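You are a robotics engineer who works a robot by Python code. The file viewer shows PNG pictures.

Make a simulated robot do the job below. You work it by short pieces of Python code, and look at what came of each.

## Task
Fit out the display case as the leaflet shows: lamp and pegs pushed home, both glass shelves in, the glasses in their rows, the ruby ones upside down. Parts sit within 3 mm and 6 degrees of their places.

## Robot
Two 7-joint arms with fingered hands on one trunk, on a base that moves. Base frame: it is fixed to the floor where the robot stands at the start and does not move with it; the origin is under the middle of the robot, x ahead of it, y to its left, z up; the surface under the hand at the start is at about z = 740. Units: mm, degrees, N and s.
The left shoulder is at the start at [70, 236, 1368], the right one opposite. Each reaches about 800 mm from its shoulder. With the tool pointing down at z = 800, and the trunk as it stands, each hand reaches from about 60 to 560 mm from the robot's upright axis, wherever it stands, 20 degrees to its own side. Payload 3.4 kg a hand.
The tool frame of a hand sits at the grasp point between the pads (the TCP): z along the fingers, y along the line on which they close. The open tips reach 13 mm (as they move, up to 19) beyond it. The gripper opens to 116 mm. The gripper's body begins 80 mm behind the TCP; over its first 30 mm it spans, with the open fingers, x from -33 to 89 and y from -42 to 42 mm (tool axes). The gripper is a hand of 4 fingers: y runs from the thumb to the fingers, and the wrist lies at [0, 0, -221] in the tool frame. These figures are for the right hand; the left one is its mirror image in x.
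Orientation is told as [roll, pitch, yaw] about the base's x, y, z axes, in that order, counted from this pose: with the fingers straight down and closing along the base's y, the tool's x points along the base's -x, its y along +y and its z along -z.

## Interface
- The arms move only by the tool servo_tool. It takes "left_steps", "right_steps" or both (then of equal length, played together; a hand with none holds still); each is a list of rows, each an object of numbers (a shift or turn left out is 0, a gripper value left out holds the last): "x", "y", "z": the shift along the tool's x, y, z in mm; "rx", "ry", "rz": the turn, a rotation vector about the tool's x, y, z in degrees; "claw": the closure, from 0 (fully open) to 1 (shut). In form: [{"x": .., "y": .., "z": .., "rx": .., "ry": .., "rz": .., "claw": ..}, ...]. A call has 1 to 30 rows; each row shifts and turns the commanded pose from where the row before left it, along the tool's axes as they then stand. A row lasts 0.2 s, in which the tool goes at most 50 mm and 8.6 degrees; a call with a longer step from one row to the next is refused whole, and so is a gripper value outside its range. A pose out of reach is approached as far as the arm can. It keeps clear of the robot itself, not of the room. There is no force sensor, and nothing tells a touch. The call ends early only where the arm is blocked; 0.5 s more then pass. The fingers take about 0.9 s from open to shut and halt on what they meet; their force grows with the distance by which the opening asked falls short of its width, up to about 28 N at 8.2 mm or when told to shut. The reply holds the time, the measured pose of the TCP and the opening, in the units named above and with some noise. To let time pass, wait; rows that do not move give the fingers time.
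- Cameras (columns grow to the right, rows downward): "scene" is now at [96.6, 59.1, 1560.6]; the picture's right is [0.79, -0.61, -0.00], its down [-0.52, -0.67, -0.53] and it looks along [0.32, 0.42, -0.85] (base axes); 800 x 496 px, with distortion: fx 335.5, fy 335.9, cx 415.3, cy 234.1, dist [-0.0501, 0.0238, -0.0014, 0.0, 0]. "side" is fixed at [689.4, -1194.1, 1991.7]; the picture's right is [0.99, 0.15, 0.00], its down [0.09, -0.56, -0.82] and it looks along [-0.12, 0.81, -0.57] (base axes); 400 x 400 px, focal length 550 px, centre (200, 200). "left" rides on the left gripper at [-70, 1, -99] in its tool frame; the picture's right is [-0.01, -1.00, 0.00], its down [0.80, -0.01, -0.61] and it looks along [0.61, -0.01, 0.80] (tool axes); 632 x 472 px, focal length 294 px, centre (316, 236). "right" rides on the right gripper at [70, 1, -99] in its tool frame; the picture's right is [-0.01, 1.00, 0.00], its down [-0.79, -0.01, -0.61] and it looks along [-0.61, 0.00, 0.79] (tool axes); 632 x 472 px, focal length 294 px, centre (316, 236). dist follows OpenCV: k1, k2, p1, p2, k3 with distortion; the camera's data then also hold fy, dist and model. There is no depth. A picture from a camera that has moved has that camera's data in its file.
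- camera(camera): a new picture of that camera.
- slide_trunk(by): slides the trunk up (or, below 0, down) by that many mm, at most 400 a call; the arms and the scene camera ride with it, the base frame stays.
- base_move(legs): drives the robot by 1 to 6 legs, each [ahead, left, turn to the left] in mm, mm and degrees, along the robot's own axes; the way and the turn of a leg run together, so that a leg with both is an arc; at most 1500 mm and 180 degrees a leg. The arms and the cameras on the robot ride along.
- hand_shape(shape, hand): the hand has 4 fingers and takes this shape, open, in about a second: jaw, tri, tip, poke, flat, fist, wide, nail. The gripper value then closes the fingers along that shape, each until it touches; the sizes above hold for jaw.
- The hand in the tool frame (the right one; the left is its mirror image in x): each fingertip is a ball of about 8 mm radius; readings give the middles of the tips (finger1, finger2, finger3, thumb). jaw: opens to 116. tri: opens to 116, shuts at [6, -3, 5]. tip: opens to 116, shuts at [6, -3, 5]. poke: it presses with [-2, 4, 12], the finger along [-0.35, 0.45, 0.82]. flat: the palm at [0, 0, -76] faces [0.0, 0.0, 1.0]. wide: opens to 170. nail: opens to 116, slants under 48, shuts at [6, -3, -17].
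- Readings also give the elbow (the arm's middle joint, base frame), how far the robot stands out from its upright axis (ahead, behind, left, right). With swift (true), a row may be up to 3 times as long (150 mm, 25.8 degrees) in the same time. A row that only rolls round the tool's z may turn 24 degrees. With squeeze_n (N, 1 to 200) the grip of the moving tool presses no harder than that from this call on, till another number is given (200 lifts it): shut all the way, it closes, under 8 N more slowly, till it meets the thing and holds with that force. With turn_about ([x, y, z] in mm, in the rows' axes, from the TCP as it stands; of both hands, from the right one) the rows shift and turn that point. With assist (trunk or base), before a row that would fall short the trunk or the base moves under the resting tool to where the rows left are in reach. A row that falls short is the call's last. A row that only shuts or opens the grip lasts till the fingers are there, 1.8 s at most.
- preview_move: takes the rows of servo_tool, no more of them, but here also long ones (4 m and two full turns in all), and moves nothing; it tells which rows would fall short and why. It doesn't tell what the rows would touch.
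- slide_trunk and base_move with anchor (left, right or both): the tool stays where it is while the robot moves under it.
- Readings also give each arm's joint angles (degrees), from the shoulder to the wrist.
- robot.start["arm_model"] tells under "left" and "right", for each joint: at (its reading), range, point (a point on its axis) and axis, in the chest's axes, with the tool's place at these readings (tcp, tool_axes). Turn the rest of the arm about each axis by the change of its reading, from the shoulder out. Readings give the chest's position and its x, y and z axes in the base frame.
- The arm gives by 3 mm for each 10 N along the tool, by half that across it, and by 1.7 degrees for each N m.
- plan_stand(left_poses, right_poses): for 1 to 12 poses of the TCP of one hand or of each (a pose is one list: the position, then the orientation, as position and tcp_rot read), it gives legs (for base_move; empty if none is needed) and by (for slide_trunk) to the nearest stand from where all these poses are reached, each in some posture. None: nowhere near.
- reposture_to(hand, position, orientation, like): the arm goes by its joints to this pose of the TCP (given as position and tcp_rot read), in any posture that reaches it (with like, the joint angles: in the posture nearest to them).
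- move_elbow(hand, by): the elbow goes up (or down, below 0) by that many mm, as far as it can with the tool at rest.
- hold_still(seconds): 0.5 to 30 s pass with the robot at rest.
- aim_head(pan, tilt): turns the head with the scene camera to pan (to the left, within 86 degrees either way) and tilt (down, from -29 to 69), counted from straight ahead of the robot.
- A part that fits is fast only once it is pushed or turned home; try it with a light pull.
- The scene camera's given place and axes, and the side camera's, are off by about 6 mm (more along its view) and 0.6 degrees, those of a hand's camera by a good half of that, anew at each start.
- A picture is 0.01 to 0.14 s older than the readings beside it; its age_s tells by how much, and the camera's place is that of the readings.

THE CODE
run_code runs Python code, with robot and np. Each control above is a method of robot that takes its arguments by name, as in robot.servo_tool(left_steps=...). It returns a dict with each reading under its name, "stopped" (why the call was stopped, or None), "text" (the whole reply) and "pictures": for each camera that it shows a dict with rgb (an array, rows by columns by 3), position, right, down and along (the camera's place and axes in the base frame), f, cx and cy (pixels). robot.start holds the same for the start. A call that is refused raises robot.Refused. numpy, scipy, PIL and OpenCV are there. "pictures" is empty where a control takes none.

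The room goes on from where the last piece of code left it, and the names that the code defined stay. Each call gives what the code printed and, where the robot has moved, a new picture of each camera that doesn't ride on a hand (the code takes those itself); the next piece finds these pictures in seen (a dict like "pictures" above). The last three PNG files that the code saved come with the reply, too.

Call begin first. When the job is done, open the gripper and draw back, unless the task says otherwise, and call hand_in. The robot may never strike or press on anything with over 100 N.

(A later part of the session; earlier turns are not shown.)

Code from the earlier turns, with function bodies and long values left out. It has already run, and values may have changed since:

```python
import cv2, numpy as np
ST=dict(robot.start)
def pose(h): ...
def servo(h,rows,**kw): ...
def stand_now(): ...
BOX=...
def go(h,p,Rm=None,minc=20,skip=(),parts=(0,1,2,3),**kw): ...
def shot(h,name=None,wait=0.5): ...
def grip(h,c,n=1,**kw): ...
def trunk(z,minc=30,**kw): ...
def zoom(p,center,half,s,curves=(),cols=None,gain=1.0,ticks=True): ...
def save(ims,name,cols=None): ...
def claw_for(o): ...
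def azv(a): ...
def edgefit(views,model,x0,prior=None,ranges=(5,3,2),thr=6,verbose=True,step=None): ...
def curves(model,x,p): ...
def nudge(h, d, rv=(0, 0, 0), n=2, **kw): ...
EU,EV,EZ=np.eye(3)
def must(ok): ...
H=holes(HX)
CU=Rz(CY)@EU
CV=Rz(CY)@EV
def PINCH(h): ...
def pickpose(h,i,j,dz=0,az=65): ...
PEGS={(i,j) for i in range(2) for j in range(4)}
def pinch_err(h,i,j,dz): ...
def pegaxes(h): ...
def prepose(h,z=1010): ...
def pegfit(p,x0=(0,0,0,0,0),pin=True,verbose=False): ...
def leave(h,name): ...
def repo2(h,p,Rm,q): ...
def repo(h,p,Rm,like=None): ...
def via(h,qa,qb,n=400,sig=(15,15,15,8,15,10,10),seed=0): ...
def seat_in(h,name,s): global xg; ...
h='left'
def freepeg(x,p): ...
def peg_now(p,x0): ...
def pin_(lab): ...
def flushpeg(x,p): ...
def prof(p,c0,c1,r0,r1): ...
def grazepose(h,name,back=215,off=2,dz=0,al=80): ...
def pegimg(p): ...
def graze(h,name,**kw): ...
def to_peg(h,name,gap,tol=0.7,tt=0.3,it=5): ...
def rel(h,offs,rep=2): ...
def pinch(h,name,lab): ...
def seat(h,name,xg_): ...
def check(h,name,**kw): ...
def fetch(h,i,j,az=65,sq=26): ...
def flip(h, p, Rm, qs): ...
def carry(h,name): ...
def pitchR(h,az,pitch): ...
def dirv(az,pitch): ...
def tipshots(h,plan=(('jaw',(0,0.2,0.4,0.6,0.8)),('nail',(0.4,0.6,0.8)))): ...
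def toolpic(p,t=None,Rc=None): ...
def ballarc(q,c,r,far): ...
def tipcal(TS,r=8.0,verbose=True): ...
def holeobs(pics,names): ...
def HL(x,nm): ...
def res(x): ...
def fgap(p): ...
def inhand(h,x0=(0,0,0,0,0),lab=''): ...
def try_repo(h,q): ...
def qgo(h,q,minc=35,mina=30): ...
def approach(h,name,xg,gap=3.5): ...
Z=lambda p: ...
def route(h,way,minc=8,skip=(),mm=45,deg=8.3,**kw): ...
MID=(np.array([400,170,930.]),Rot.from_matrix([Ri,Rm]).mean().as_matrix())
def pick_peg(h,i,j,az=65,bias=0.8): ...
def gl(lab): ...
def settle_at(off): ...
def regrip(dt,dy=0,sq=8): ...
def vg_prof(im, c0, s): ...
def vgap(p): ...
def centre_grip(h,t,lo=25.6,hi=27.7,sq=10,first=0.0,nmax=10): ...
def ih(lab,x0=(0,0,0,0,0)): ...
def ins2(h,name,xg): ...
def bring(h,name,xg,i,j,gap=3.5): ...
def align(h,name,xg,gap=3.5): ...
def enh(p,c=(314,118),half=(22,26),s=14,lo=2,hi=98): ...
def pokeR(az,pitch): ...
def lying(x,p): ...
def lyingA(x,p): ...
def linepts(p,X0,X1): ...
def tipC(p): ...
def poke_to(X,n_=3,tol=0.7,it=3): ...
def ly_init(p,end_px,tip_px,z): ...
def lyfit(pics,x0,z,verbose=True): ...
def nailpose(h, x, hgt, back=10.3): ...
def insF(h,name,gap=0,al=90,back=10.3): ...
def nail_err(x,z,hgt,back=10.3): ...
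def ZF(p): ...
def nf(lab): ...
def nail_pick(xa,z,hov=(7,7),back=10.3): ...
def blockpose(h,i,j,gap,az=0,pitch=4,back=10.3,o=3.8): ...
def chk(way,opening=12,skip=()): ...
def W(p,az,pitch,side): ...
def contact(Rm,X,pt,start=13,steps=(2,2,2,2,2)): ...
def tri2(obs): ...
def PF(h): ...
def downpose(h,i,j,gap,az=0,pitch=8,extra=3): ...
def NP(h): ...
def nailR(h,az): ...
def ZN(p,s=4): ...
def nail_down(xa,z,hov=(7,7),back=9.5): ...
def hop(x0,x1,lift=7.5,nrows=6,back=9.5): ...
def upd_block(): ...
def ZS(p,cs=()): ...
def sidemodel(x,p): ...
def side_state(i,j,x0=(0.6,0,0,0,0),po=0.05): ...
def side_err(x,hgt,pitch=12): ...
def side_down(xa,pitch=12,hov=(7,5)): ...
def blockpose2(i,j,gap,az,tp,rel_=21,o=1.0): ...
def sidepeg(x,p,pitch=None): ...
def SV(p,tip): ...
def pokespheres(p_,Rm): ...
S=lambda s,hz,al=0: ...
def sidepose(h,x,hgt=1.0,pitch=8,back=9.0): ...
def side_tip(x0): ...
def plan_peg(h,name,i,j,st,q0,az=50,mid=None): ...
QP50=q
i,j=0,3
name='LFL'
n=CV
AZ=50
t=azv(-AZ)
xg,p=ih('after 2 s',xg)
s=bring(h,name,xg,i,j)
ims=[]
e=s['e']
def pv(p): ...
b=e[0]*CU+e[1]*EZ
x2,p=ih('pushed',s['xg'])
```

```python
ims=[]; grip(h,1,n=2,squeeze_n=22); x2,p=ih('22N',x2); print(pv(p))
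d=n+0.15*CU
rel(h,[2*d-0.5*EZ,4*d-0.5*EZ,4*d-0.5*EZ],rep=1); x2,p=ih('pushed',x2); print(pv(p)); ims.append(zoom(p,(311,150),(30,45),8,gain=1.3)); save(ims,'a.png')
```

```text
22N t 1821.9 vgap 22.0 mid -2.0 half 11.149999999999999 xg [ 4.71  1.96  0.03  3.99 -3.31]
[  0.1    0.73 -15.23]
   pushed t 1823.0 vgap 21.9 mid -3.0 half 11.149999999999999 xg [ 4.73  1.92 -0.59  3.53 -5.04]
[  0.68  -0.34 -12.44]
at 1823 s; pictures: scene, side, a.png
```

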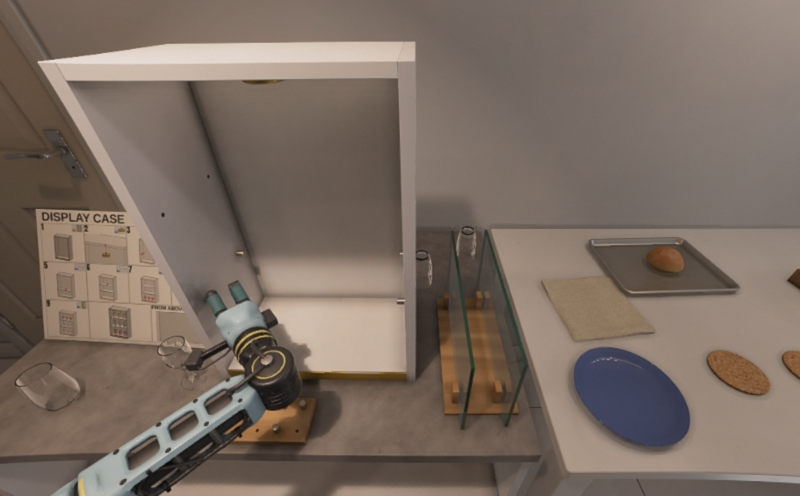

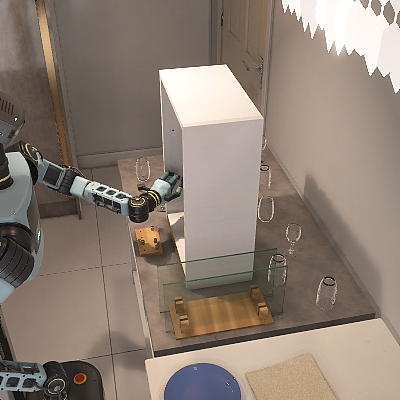

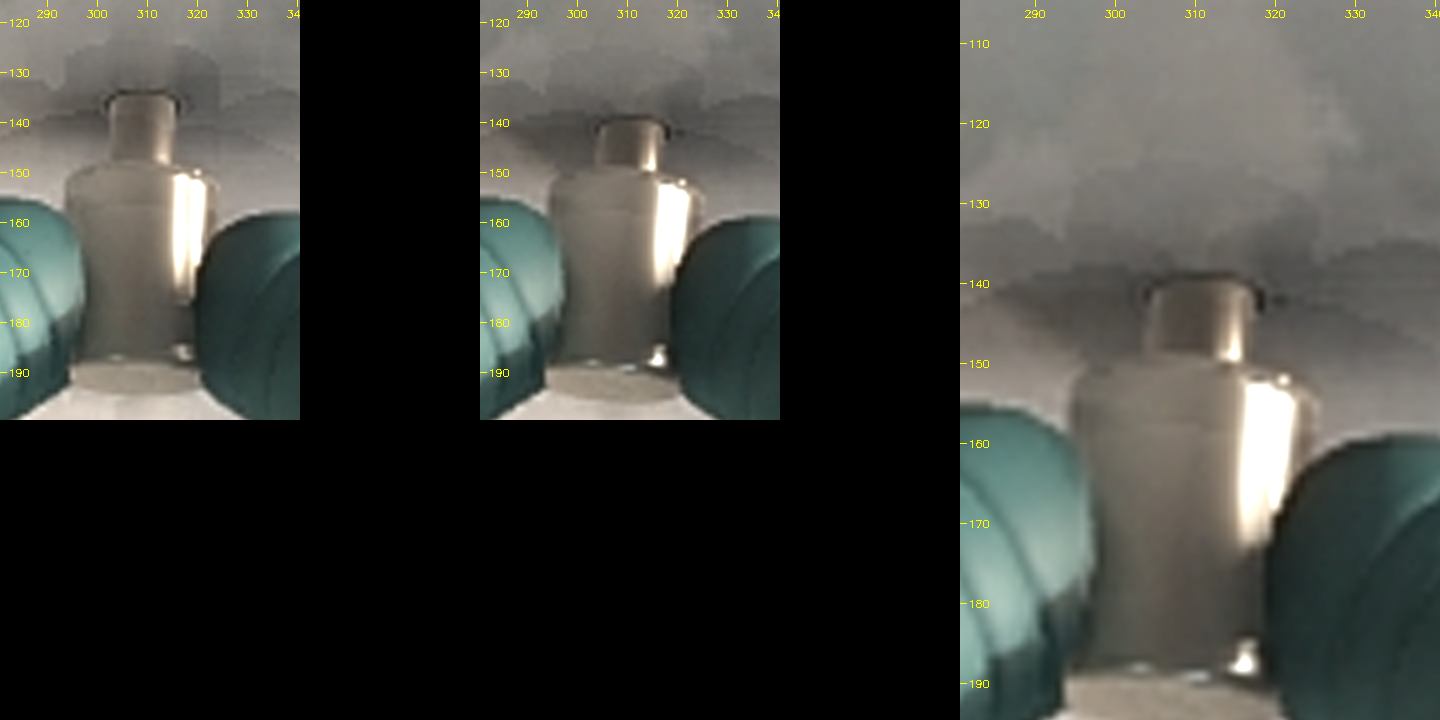

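```python
ims=[]; rel(h,[-1.2*n],rep=2); grip(h,claw_for(22),n=3,squeeze_n=200); p=shot(h); print(pv(p))
xx=edgefit([p],lambda x,p:freepeg(x,p)[:-1],[0,-4.5,0,0,0,0] ,prior=[.1,2,2,.01,3,3],ranges=(4,2),thr=4) if False else None
ims.append(zoom(p,(311,150),(30,45),8,gain=1.3)); save(ims,'a.png')
```

```text
[  1.85  -0.13 -11.29]
at 1825 s; pictures: scene, side, a.png
```

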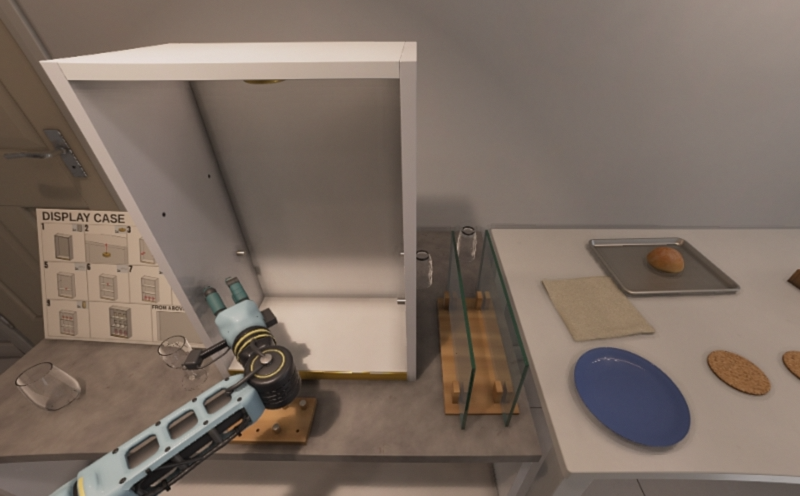

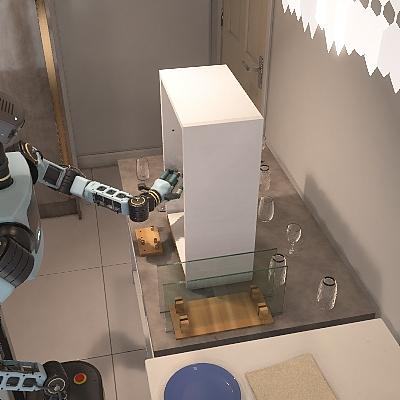

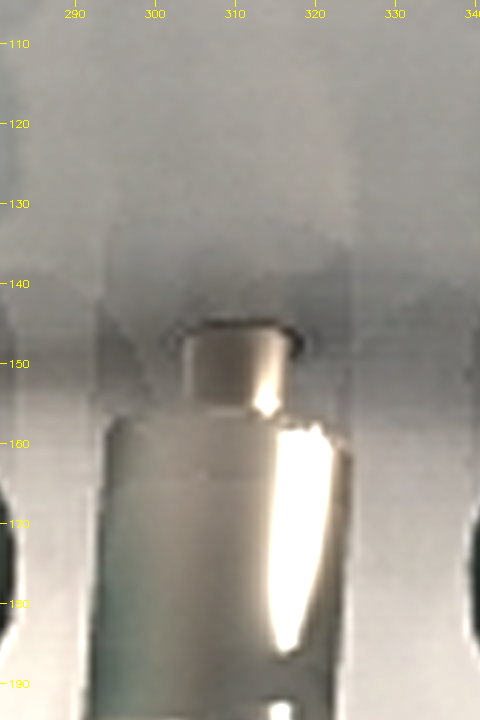

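```python
def peg_free(p,g0=4.5):
    x=edgefit([p],freepeg,[0,0,0,g0,0,0],prior=[.1,2,2,2,2,4],ranges=(4,2,2),thr=4,verbose=False); return x
def wall_to(h,tt,g0,tol=0.6,it=4,back=10.2):
    for k in range(it):
        p=shot(h,wait=0.5 if k==0 else 0); x=peg_free(p,g0); g0=x[3]; v=pv(p); L=x[3]+back
        tgt=np.array([tt,x[2]-L*np.tan(np.radians(x[5]))*0.7,x[1]-L]); e=tgt-v; print(' e',e,'peg',x)
        if np.abs(e).max()<tol: break
        nudge(h,(0.8 if np.abs(e).max()<4 else 1)*(e[0]*CU+e[1]*EZ+e[2]*n),n=2 if np.abs(e).max()<6 else 3)
    return x,p
x,p=wall_to(h,1.0,4.6); ims=[zoom(p,(311,158),(30,42),5,curves(freepeg,x,p),gain=1.3)]
servo(h,[{'claw':claw_for(15.5)},{}]); grip(h,1,n=2,squeeze_n=10); x2,p=ih('10N'); print(pv(p)); save(ims,'a.png')
```

```text
e [-0.85 -1.1  -4.64] peg [ 0.01 -1.13 -0.73  4.6  -0.79  2.42]
 e [0.45 0.23 0.9 ] peg [ 0.01 -1.1  -1.12  4.66 -1.99  1.91]
 e [ 1.27 -0.15  0.44] peg [ 0.01 -0.35 -0.1   4.44 -2.02  3.3 ]
 e [-0.98  0.05 -0.8 ] peg [ 0.01 -1.21 -1.07  4.67 -1.19  1.59]
   10N t 1831.0 vgap 25.1 mid 2.9 half 11.350000000000001 xg [ 3.9  -0.16  1.38  2.93  0.28]
[ -0.1    0.   -14.94]
at 1831 s; pictures: scene, side, a.png
```

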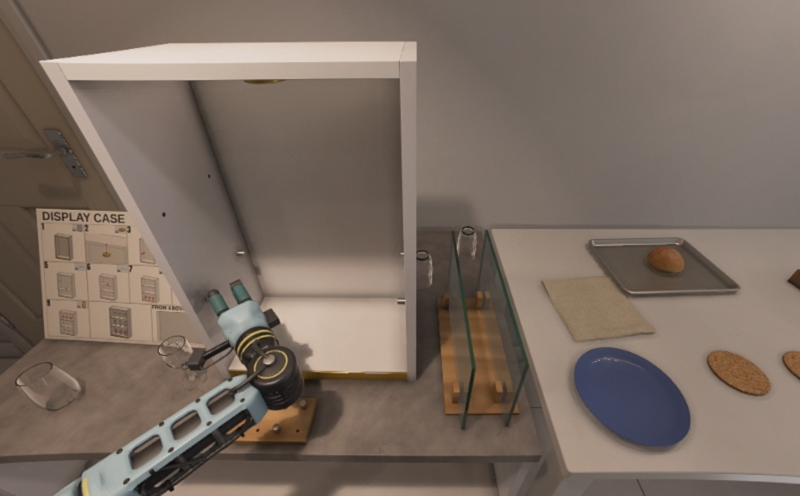

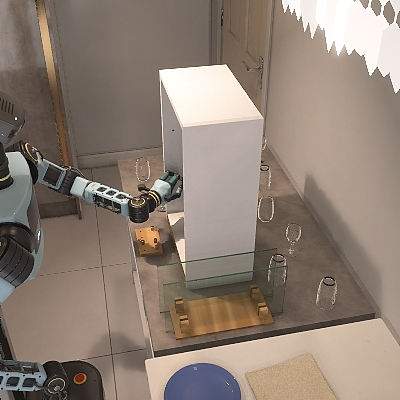

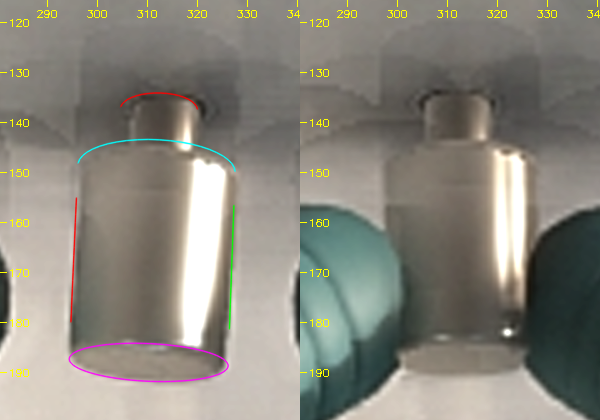

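```python
ims=[]; grip(h,1,n=2,squeeze_n=26); d=n+0.25*CU
rel(h,[2*d,4*d,6*d,7.5*d,7.5*d],rep=1); x2,p=ih('push1'); print(pv(p)); ims.append(zoom(p,(311,150),(30,45),8,gain=1.3)); save(ims,'a.png')
```

```text
push1 t 1832.8 vgap 22.2 mid 2.1 half 10.2 xg [ 5.23  0.36  1.06  2.66 -1.61]
[  1.94  -0.   -13.41]
at 1833 s; pictures: scene, side, a.png
```

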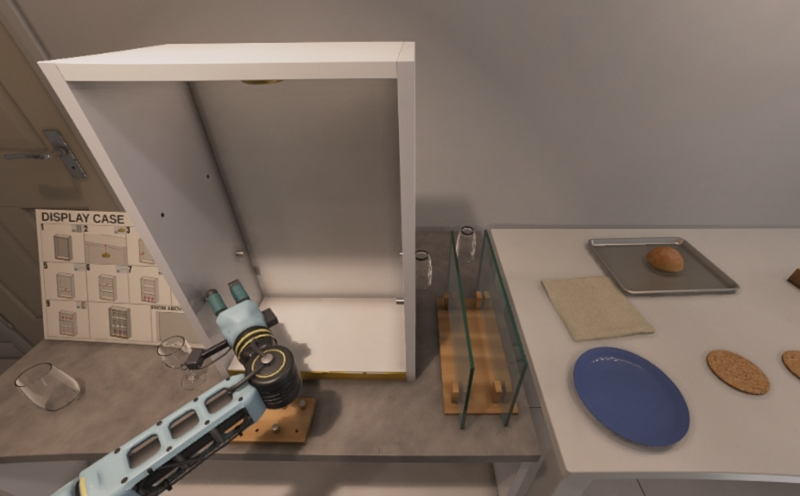

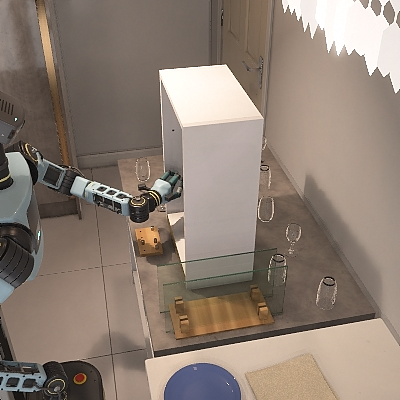

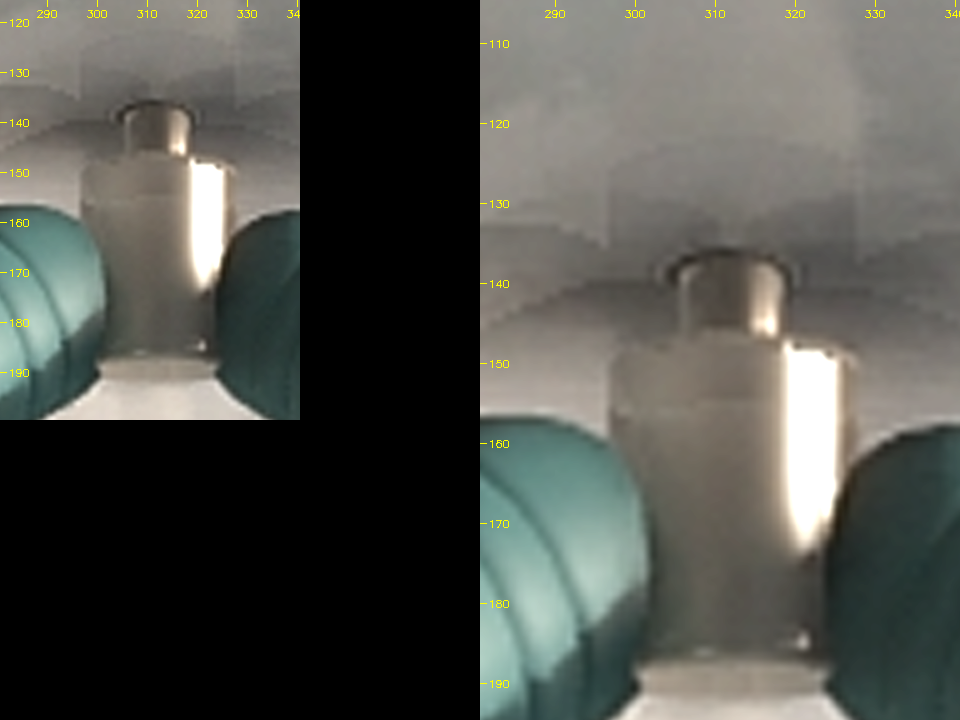

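```python
ims=[]
def look_(lab):
    p=shot(h,wait=0); print(lab,pv(p),'vgap %.1f'%vgap(p)[0]); ims.append(zoom(p,(311,160),(26,38),6,gain=1.3)); return p
rel(h,[-1.5*CU],rep=2); look_('-t')
rel(h,[-1.0*CU+1*n],rep=2); look_('-t')
rel(h,[1.2*EZ,-1.2*EZ,0*EZ],rep=2); p=look_('z'); save(ims,'a.png')
```

```text
-t [  1.95  -0.63 -13.38] vgap 22.3
-t [  0.79   0.88 -13.69] vgap 21.9
z [ -0.98  -0.79 -11.48] vgap 22.2
at 1835 s; pictures: scene, side, a.png
```

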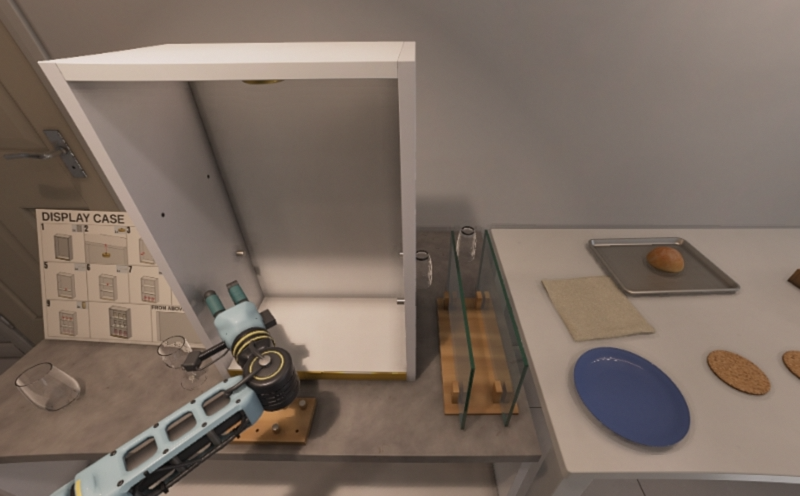

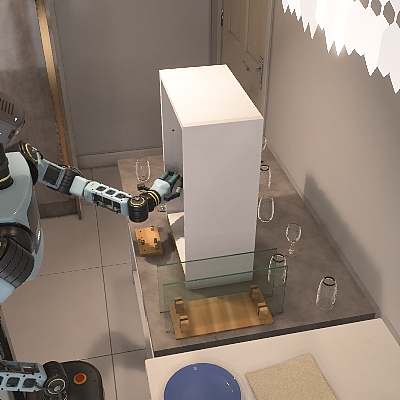

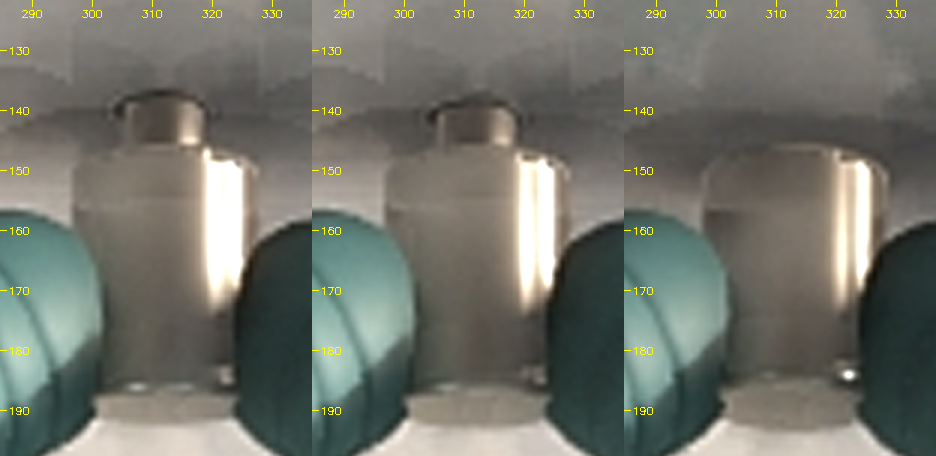

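```python
ims=[]
rel(h,[2.5*n+0.3*CU,2.5*n+1.2*EZ,2.5*n-1.2*EZ+0.5*CU,2.5*n+1.2*CU,2.5*n-0.7*CU,2.5*n],rep=2); look_('more')
rel(h,[-3.5*n],rep=2); look_('eased'); grip(h,claw_for(23),n=3,squeeze_n=200); nudge(h,-3*n,n=1); look_('open')
nudge(h,-12*n-3*CU,n=3)
p=check(h,name); save(ims,'a.png')
```

```text
more [-0.3  -0.62 -8.69] vgap 21.2
eased [ 0.55 -0.82 -9.58] vgap 21.3
open [  0.46   0.17 -11.21] vgap 16.6
at 1848 s; pictures: scene, side, a.png
```

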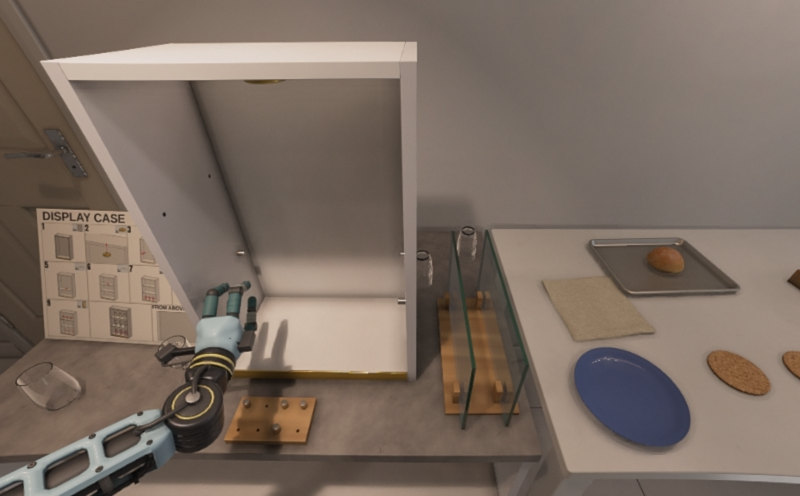

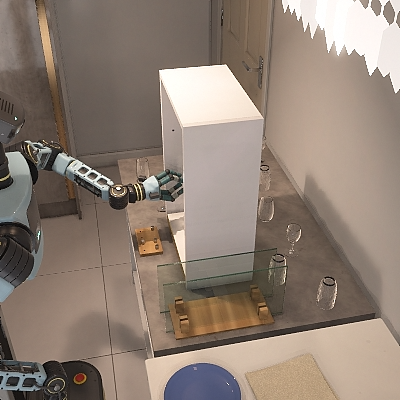

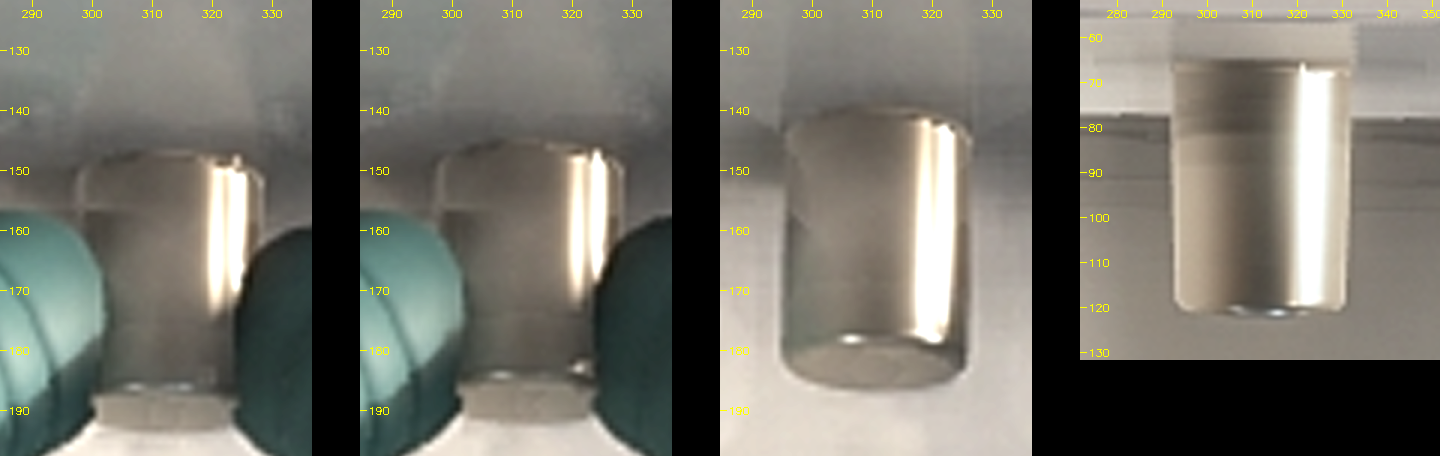

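```python
def addpeg(name):
    n=CV if name[0]=='L' else -CV
    BOX['peg'+name]=(tuple(np.minimum(H[name],H[name]-14.7*n)-[6,0,6]),tuple(np.maximum(H[name],H[name]-14.7*n)+[6,0,6]))
addpeg('LFL')
print(stand_now(),ST['left_joint angles'])
for cz in (1150,1230):
  st=(*stand_now()[:3],cz)
  for nm,ij in(('LBU',(1,3)),('LFU',(0,1))):
    print(cz,nm); plan_peg(h,nm,*ij,st,QP50)
```

```text
(np.float64(-87.61360346726941), np.float64(-110.3022959302302), np.float64(0.40000000000000213), 1150.7) [18.0, 64.1, -48.8, 114.6, -44.6, -54.8, -73.9]
1150 LBU
start True [  -9.   44.    4.   98.   83.  -61. -149.] (14.9, 'counter', 3)
  True (30.5, 'case_l', 3) [ -10.   51.   12.  108.   86.  -67. -137.] 26
  True (35.7, 'case_l', 3) [  4.  51. -17. 138.  10. -81. -95.] 6
  True (54.1, 'case_l', 3) [  42.   41.  -47.  127.  -33. -108. -116.] 6
  True (20.0, 'case_b', 3) [  58.   24.  -49.   83.  -32.  -85. -110.] 10
  True (-1.3, 'case_l', 3) [  58.   29.  -46.   80.  -29.  -78. -109.] 33
1150 LFU
start True [ -20.   43.    3.  114.   73.  -54. -137.] (14.9, 'counter', 3)
  True (23.9, 'bp11', 3) [ -20.   49.   12.  126.   76.  -62. -125.] 18
  True (80.8, 'case_l', 3) [  3.  51. -17. 138.  10. -82. -96.] 5
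  True (54.9, 'case_l', 3) [  42.   41.  -47.  127.  -33. -108. -116.] 6
  True (54.5, 'case_l', 3) [  45.   38.  -47.  120.  -33. -104. -115.] 11
  True (-0.5, 'case_l', 3) [  42.   46.  -41.  118.  -27.  -96. -112.] 15
1230 LBU
start True [  -5.   38.   -1.   83.   84.  -56. -162.] (15.0, 'counter', 3)
  True (30.5, 'case_l', 3) [  -9.   46.    5.   99.   84.  -61. -148.] 14
  True (35.7, 'case_l', 3) [ -10.   35.  -14.  130.   -5.  -68. -105.] 14
  True (54.1, 'case_l', 3) [  18.   29.  -35.  123.  -52.  -92. -116.] 13
  True (20.0, 'case_b', 3) [  43.   15.  -36.   78.  -50.  -75. -108.] 25
  True (-1.3, 'case_l', 3) [  44.   20.  -33.   75.  -47.  -68. -107.] 41
1230 LFU
start True [ -17.   36.   -3.  100.   74.  -49. -151.] (14.9, 'counter', 3)
  True (23.9, 'bp11', 3) [ -20.   42.    4.  116.   73.  -56. -136.] 26
  True (80.8, 'case_l', 3) [ -11.   33.  -13.  130.   -5.  -68. -107.] 14
  True (54.9, 'case_l', 3) [  17.   28.  -33.  122.  -54.  -91. -117.] 13
  True (54.5, 'case_l', 3) [  22.   25.  -33.  116.  -52.  -88. -116.] 27
  True (-0.5, 'case_l', 3) [  20.   32.  -27.  114.  -46.  -82. -114.] 29
at 1848 s; pictures: none, as the robot has not moved
```

```python
def to_hover(h,i,j,mid=None):
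    pp,Rm=pickpose(h,i,j,90,AZ); n=CV if h=='left' else -CV
    p0,Ra=pose(h); way=[(p0-60*n-20*CU,Ra),mid or MID,(pp,Rm)]
    must(route(h,way,minc=8,mm=35,deg=7))
def do_pick(h,off=1.0,lo=24.8,hi=26.2):
    global t
    t=azv(AZ if h=='right' else -AZ); grip(h,claw_for(23),squeeze_n=200)
    must(go(h,*pickpose(h,i,j,18,AZ),mm=20,minc=5,skip=('block',),quiet=True))
    e,p,x=pinch_err(h,i,j,0); print(e,x); nudge(h,e+[0,0,6]-off*t,n=3); settle_at(off)
    ok=centre_grip(h,t,lo=lo,hi=hi,sq=10,nmax=8); must(ok); ih('closed')
    nudge(h,(0,0,13),n=4,squeeze_n=6); xg,p=ih('lifted'); return xg,p
i,j=1,3; name='LBU'; ims=[]
to_hover(h,i,j); must(trunk(1205,minc=10)); must(go(h,*pickpose(h,i,j,70,AZ),minc=8,quiet=True))
plan_peg(h,name,i,j,tuple(stand_now()),np.array(ST['left_joint angles']))
xg,p=do_pick(h); save(ims,'a.png')
```

```text
chest 1206.5
start True [   6.   64.  -34.   88.  114.  -34. -163.] (14.9, 'counter', 3)
  True (30.5, 'case_l', 3) [   5.   79.  -31.  102.  117.  -33. -152.] 13
  True (35.6, 'case_l', 3) [ 13.  64. -40. 133.   5. -72. -76.] 11
  True (54.1, 'case_l', 3) [  41.   45.  -56.  124.  -34. -108. -104.] 7
  True (20.0, 'case_b', 3) [  57.   26.  -56.   80.  -32.  -85. -100.] 10
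  True (-1.3, 'case_l', 3) [ 57.  31. -54.  77. -29. -78. -99.] 34
[  0.29  -2.37 -18.7 ] [-0.83 -0.38 -0.88]
 err [-0.27 -0.22 -0.74] [-0.41  0.23 -0.  ]
 try 0 dt 0.0 pre y,n [0.34 0.64] vgap 23.9 mid 3.4 half 11.85 open 10.2
 try 1 dt 0.45 pre y,n [0.   0.68] vgap 27.8 mid -2.3 half 11.25 open 3.4
 try 2 dt -0.45 pre y,n [0.73 1.23] vgap 22.3 mid 2.3 half 11.600000000000001 open 11.3
 try 3 dt 0.45 pre y,n [-0.44 -0.07] vgap 28.3 mid -0.8 half 11.15 open 4.3
 try 4 dt -0.45 pre y,n [-0.25  0.23] vgap 27.2 mid 0.4 half 12.0 open 8.8
 try 5 dt -0.45 pre y,n [ 0.13 -0.18] vgap 28.4 mid -0.3 half 11.9 open 5.4
 try 6 dt -0.45 pre y,n [-0.33 -0.1 ] vgap 24.4 mid -0.4 half 11.4 open 10.2
 try 7 dt 0.45 pre y,n [ 0.16 -0.05] vgap 25.9 mid 1.4 half 11.45 open 11.6
   closed t 1901.4 vgap 25.7 mid 1.6 half 11.45 xg [ 2.45 -0.65  1.33  6.96 -1.61]
   lifted t 1902.6 vgap 26.6 mid 1.7 half 11.0 xg [-0.71 -0.41  0.19 -0.27 -0.71]
at 1903 s; pictures: scene, side, a.png
```

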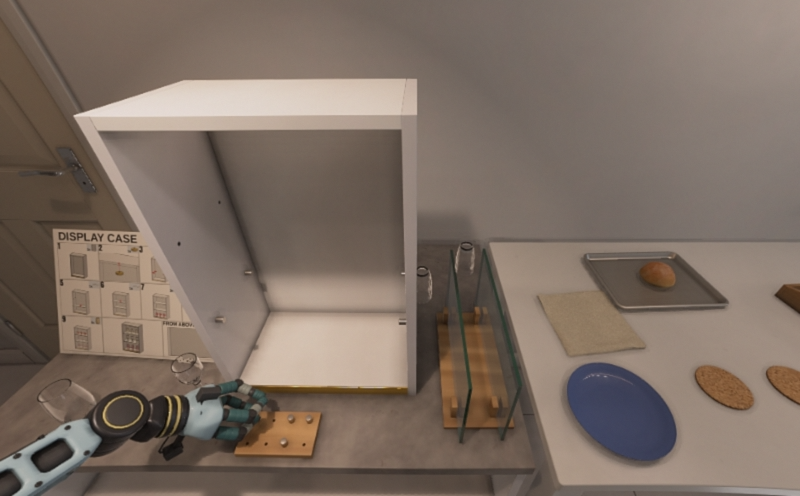

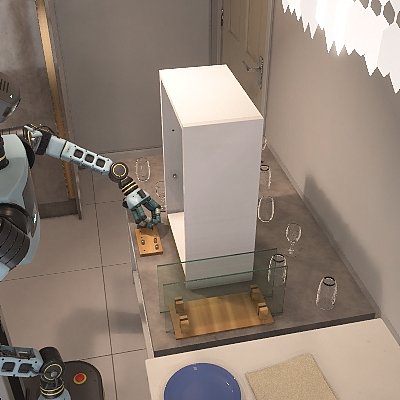

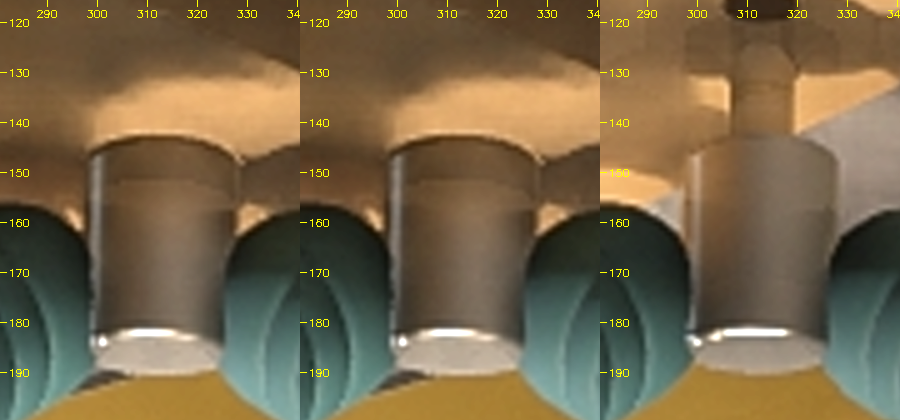

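```python
PEGS.discard((i,j)); upd_block(); ims=[]; xg[0]=-0.3
s=bring(h,name,xg,i,j); x2,p=ih('at wall',s['xg']); ims.append(enh(p)); save(ims,'a.png'); print(s['cm'],pv(p))
```

```text
e(t,z,n) [ 5.26 -0.67  5.98] tilt z -1.9 xg [-0.3  -0.99  0.73 -0.27  1.93] corr z,n [ 0.44 -0.97] vgap 26.0
 e(t,z,n) [-0.25  0.61  3.56] tilt z -2.1 xg [-0.3  -1.    0.7  -0.27  2.14] corr z,n [ 1.39 -0.31] vgap 25.8
   at wall t 1909.5 vgap 26.6 mid 3.9 half 11.9 xg [-0.97 -1.05  0.42 -0.92  2.25]
[ 0.91 -0.64] [  0.56   0.48 -23.87]
at 1910 s; pictures: scene, side, a.png
```

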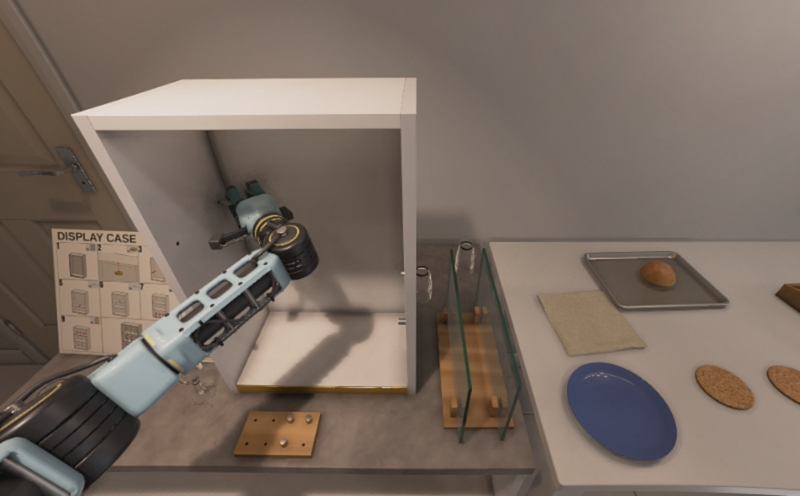

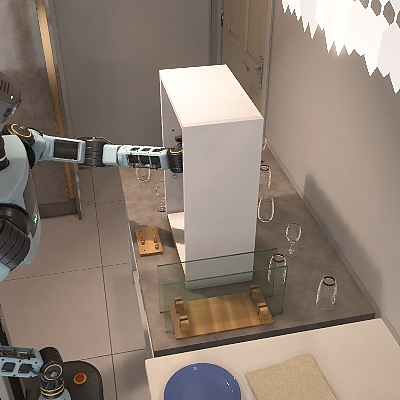

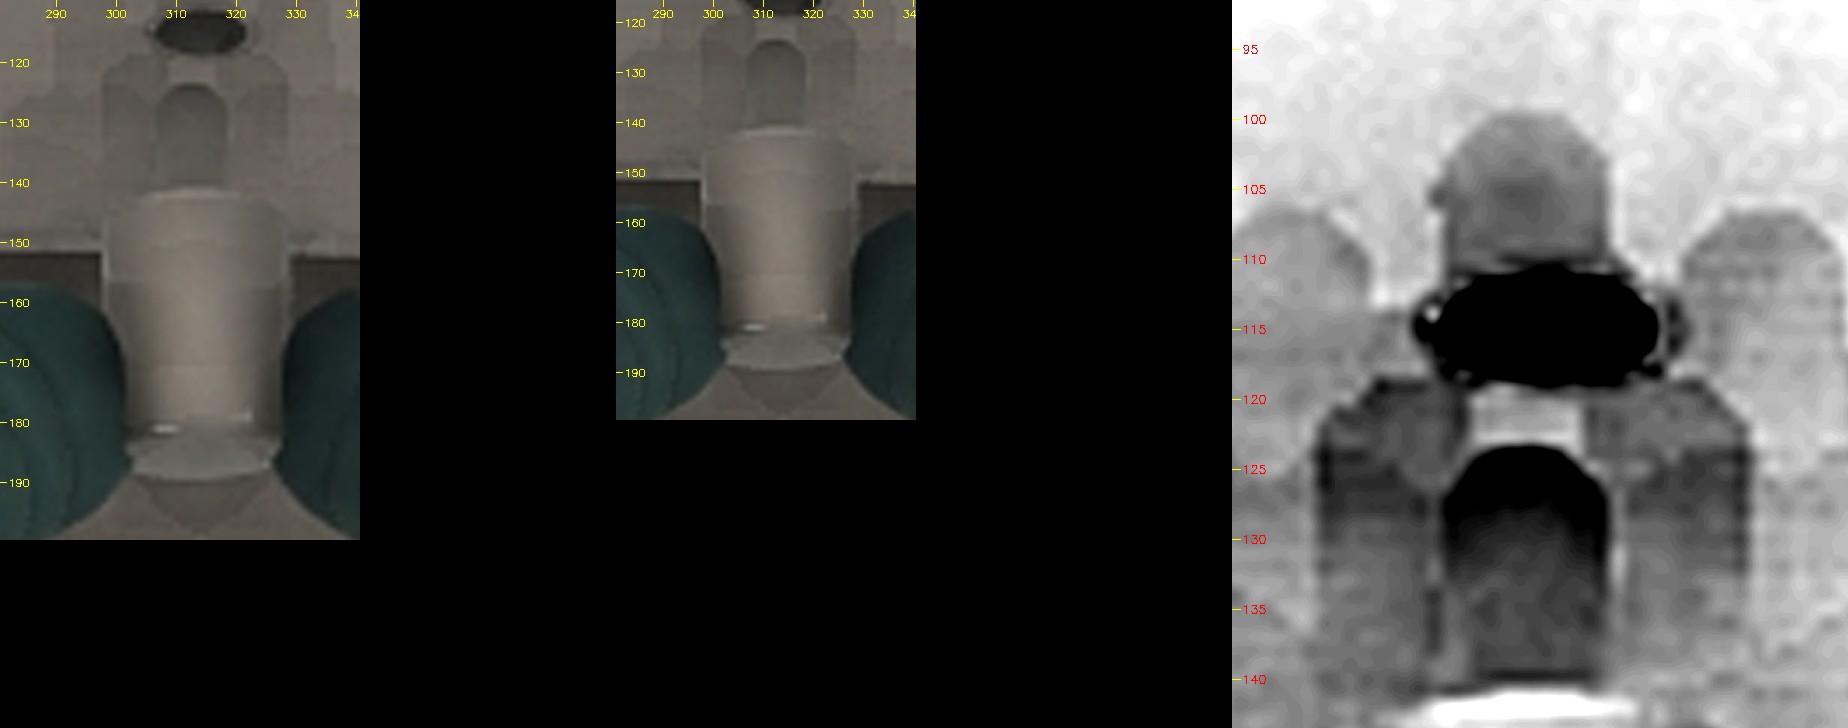

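```python
ims=[]; e=s['e']; b=e[0]*CU+e[1]*EZ; g=e[2]
rel(h,[b,b+g*n,b+(g+2)*n,b+(g+4.2)*n,b+(g+4.2)*n],rep=1); p=look_('pushed'); save([zoom(p,(311,150),(30,45),8,gain=1.8)],'a.png')
```

```text
pushed [  0.53   1.62 -18.01] vgap 26.3
at 1911 s; pictures: scene, side, a.png
```

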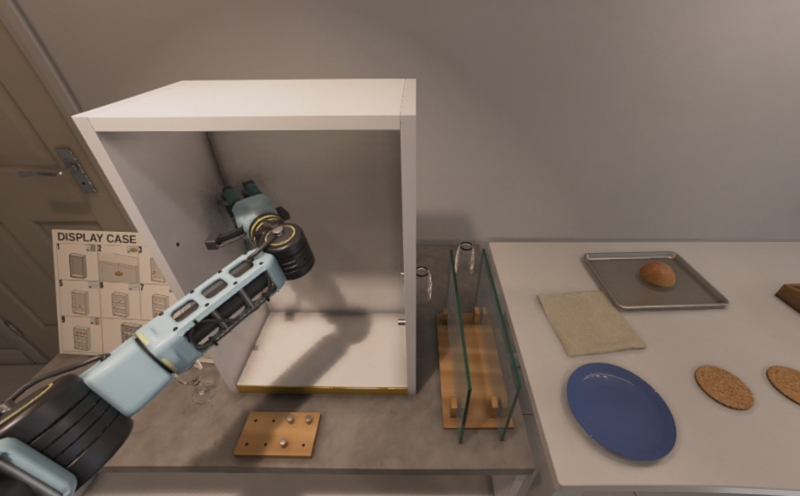

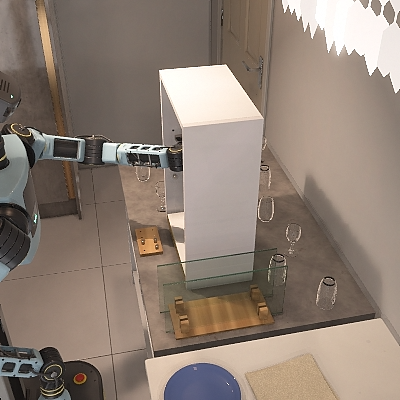

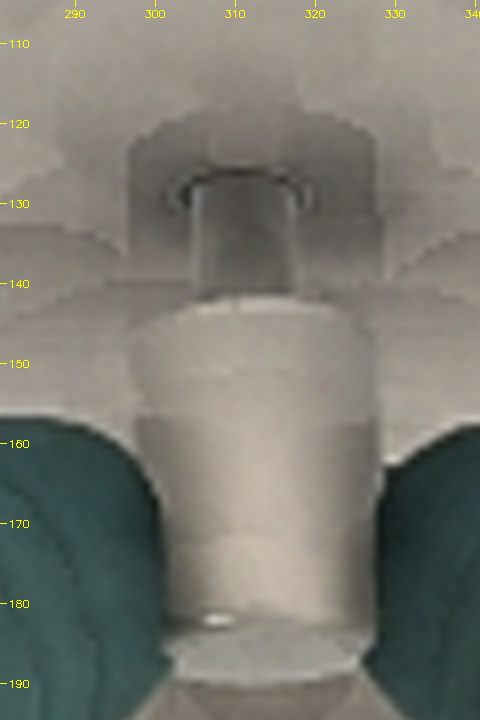

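```python
ims=[]; rel(h,[-1.0*EZ],rep=1); grip(h,1,n=2,squeeze_n=24); look_('24N')
rel(h,[2.5*n,5*n,5*n+0.7*EZ,5*n-0.7*EZ,5*n],rep=1); p=look_('pushed'); save([np.clip(im*1.4,0,255).astype(np.uint8) for im in ims],'a.png')
```

```text
24N [  0.25  -0.18 -17.48] vgap 23.0
pushed [  0.34   0.17 -15.45] vgap 23.1
at 1913 s; pictures: scene, side, a.png
```

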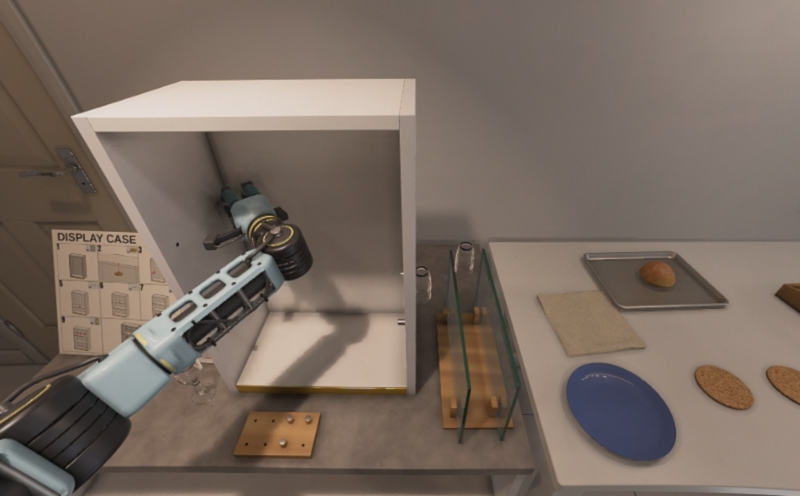

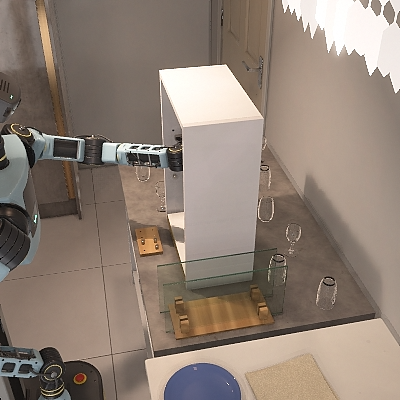

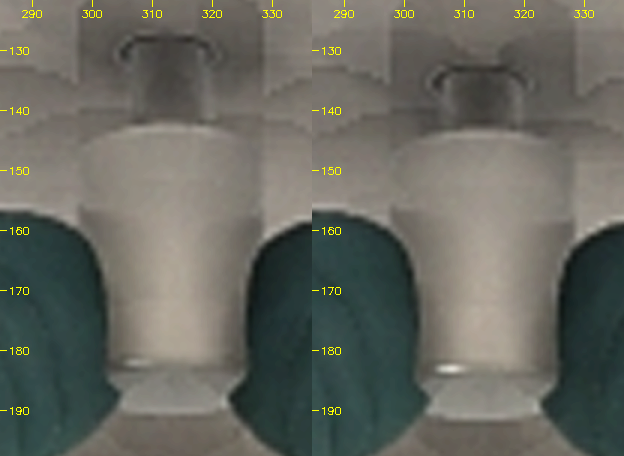

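```python
ims=[]
rel(h,[2*n,3*n+1.0*EZ,3*n+1.0*EZ,3*n-1.0*EZ,3*n-1.0*EZ,3*n-0.7*CU,3*n-0.7*CU,3*n],rep=1); p=look_('pushed')
if vgap(p)[0]>21: rel(h,[2*n,2*n+1.0*EZ,2*n+1.0*EZ,2*n-1.0*EZ,2*n-1.0*EZ,2*n+0.7*CU,2*n+0.7*CU,2*n],rep=1); p=look_('pushed')
save([np.clip(im*1.4,0,255).astype(np.uint8) for im in ims],'a.png')
```

```text
pushed [  0.16  -0.4  -14.06] vgap 23.6
pushed [  1.54   0.04 -10.49] vgap 23.0
at 1917 s; pictures: scene, side, a.png
```

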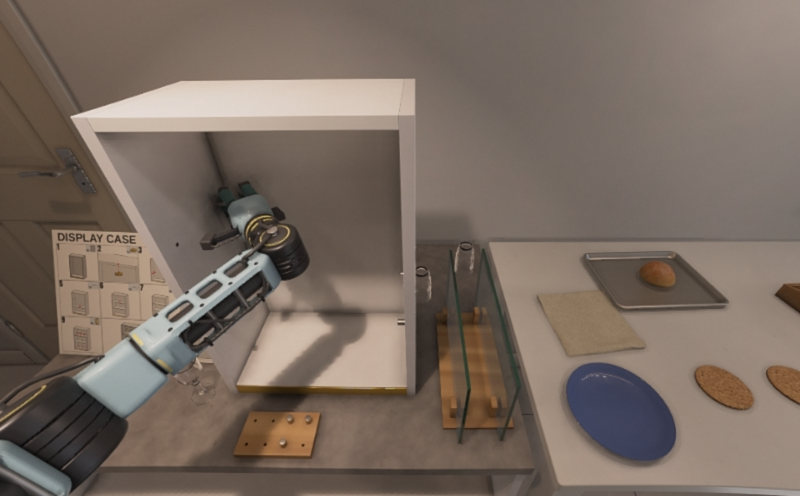

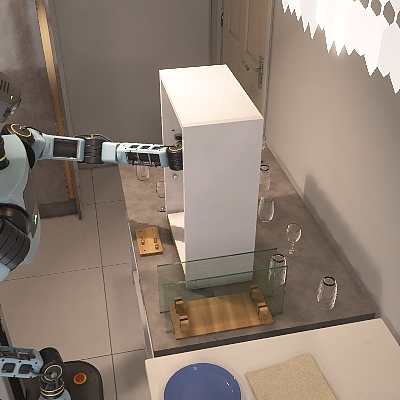

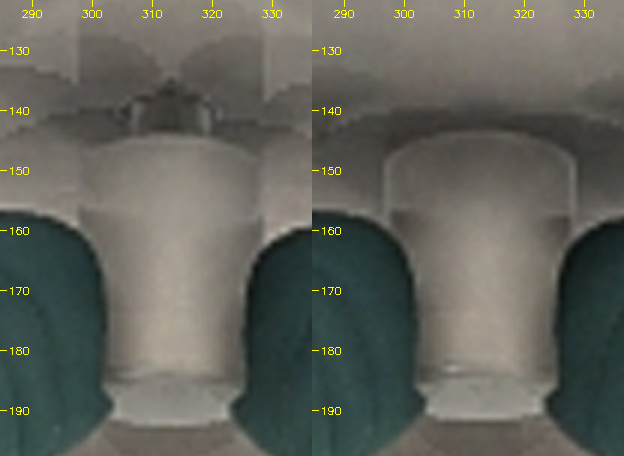

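```python
def finish_peg(h,name,more=2.5):
    rel(h,[more*n,more*n+1.0*EZ,more*n-1.0*EZ,more*n+0.8*CU,more*n-0.8*CU,more*n],rep=2); look_('more')
    rel(h,[-4.0*n],rep=2); look_('eased'); grip(h,claw_for(23),n=3,squeeze_n=200); nudge(h,-3*n,n=1); look_('open')
    nudge(h,-12*n-3*CU,n=3); addpeg(name); return check(h,name)
ims=[]; p=finish_peg(h,name); save([np.clip(im*1.3,0,255).astype(np.uint8) for im in ims],'a.png')
```

```text
more [-0.11  0.46 -9.13] vgap 22.6
eased [-0.12  0.35 -9.44] vgap 22.6
open [ -0.02  -1.1  -11.34] vgap 22.2
at 1930 s; pictures: scene, side, a.png
```

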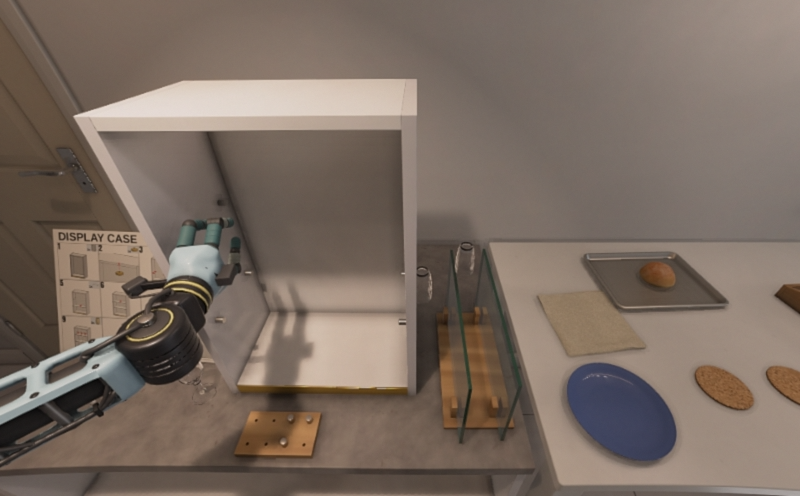

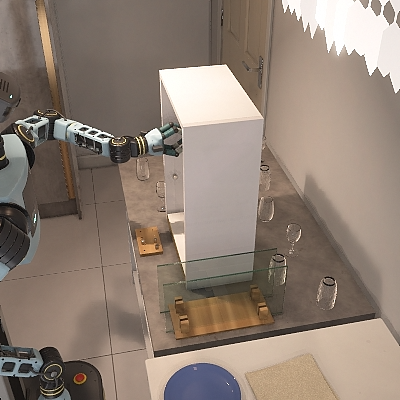

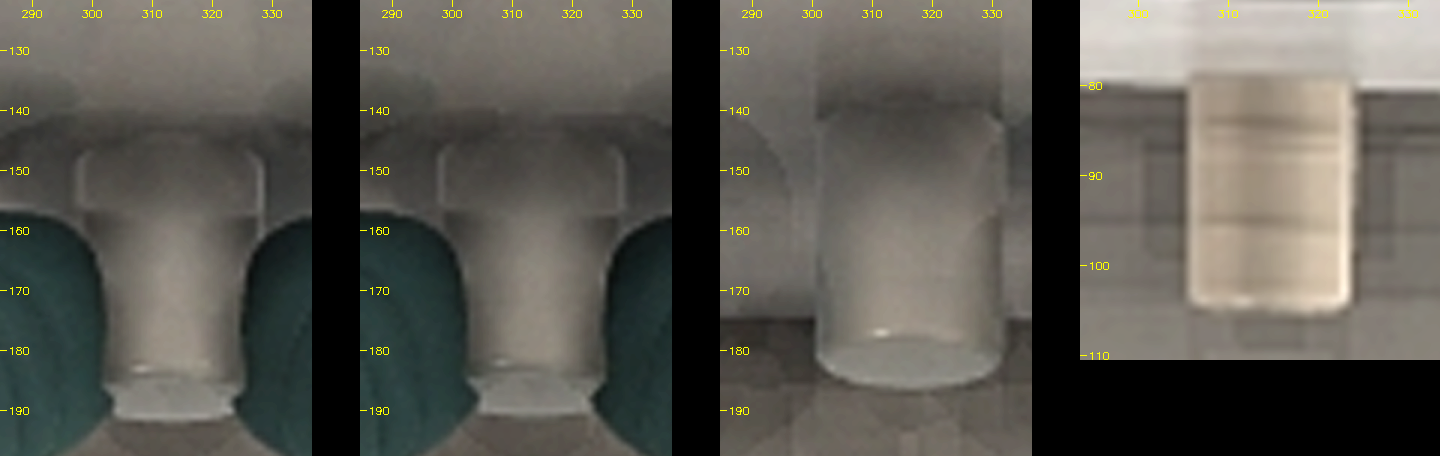

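```python
i,j=0,1; name='LFU'; ims=[]
to_hover(h,i,j)
plan_peg(h,name,i,j,tuple(stand_now()),np.array(ST['left_joint angles']))
xg,p=do_pick(h); save(ims,'a.png')
```

```text
start True [  14.   73.  -56.  105.  102.  -16. -143.] (14.9, 'counter', 3)
  True (23.9, 'bp11', 3) [  19.   86.  -53.  120.   97.  -19. -127.] 24
  True (80.8, 'case_l', 3) [ 25.  69. -52. 133.   7. -72. -70.] 10
  True (54.9, 'case_l', 3) [  49.   48.  -64.  124.  -28. -111. -100.] 4
  True (54.5, 'case_l', 3) [  51.   45.  -64.  118.  -28. -107. -100.] 8
  True (-0.5, 'case_l', 3) [ 50.  53. -60. 116. -23. -98. -96.] 12
left at [338.89 133.7  796.  ] err [ 2.71 -0.42  2.66] [ 0.03  0.12 -0.07] open 23.3
[  1.39  -2.07 -15.13] [-0.21  0.3  -0.44]
 err [-0.02  0.3  -0.49] [-1.51  1.68 -0.51]
 try 0 dt 0.0 pre y,n [-0.27  0.91] vgap 27.1 mid -0.3 half 11.8 open 7.7
 try 1 dt -0.45 pre y,n [-0.86  0.42] vgap 19.3 mid 2.9 half 10.3 open 12.5
 try 2 dt 1.0 pre y,n [-1.04  0.04] vgap 20.8 mid 0.3 half 11.35 open 10.1
 try 3 dt 1.0 pre y,n [-0.14  0.16] vgap 23.2 mid 0.1 half 10.95 open 11.5
 try 4 dt 0.45 pre y,n [0.01 0.1 ] vgap 28.4 mid 0.0 half 12.35 open 9.8
 try 5 dt -0.45 pre y,n [-0.   -0.19] vgap 24.5 mid 1.3 half 11.600000000000001 open 12.2
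 try 6 dt 0.45 pre y,n [-0.32  0.45] vgap 28.2 mid 0.2 half 11.05 open 10.6
 try 7 dt -0.45 pre y,n [ 0.29 -0.35] vgap 27.9 mid -5.9 half 11.65 open 2.6
Traceback (most recent call last):
  File "code296", line 4, in <module>
    xg,p=do_pick(h); save(ims,'a.png')
         ~~~~~~~^^^
  File "code290", line 10, in do_pick
    ok=centre_grip(h,t,lo=lo,hi=hi,sq=10,nmax=8); must(ok); ih('closed')
                                                  ~~~~^^^^
  File "code97", line 4, in must
    if not ok: raise Abort('step not done')
               ^^^^^^^^^^^^^^^^^^^^^^^^^^^^
Abort: step not done
at 1981 s; pictures: scene, side
```

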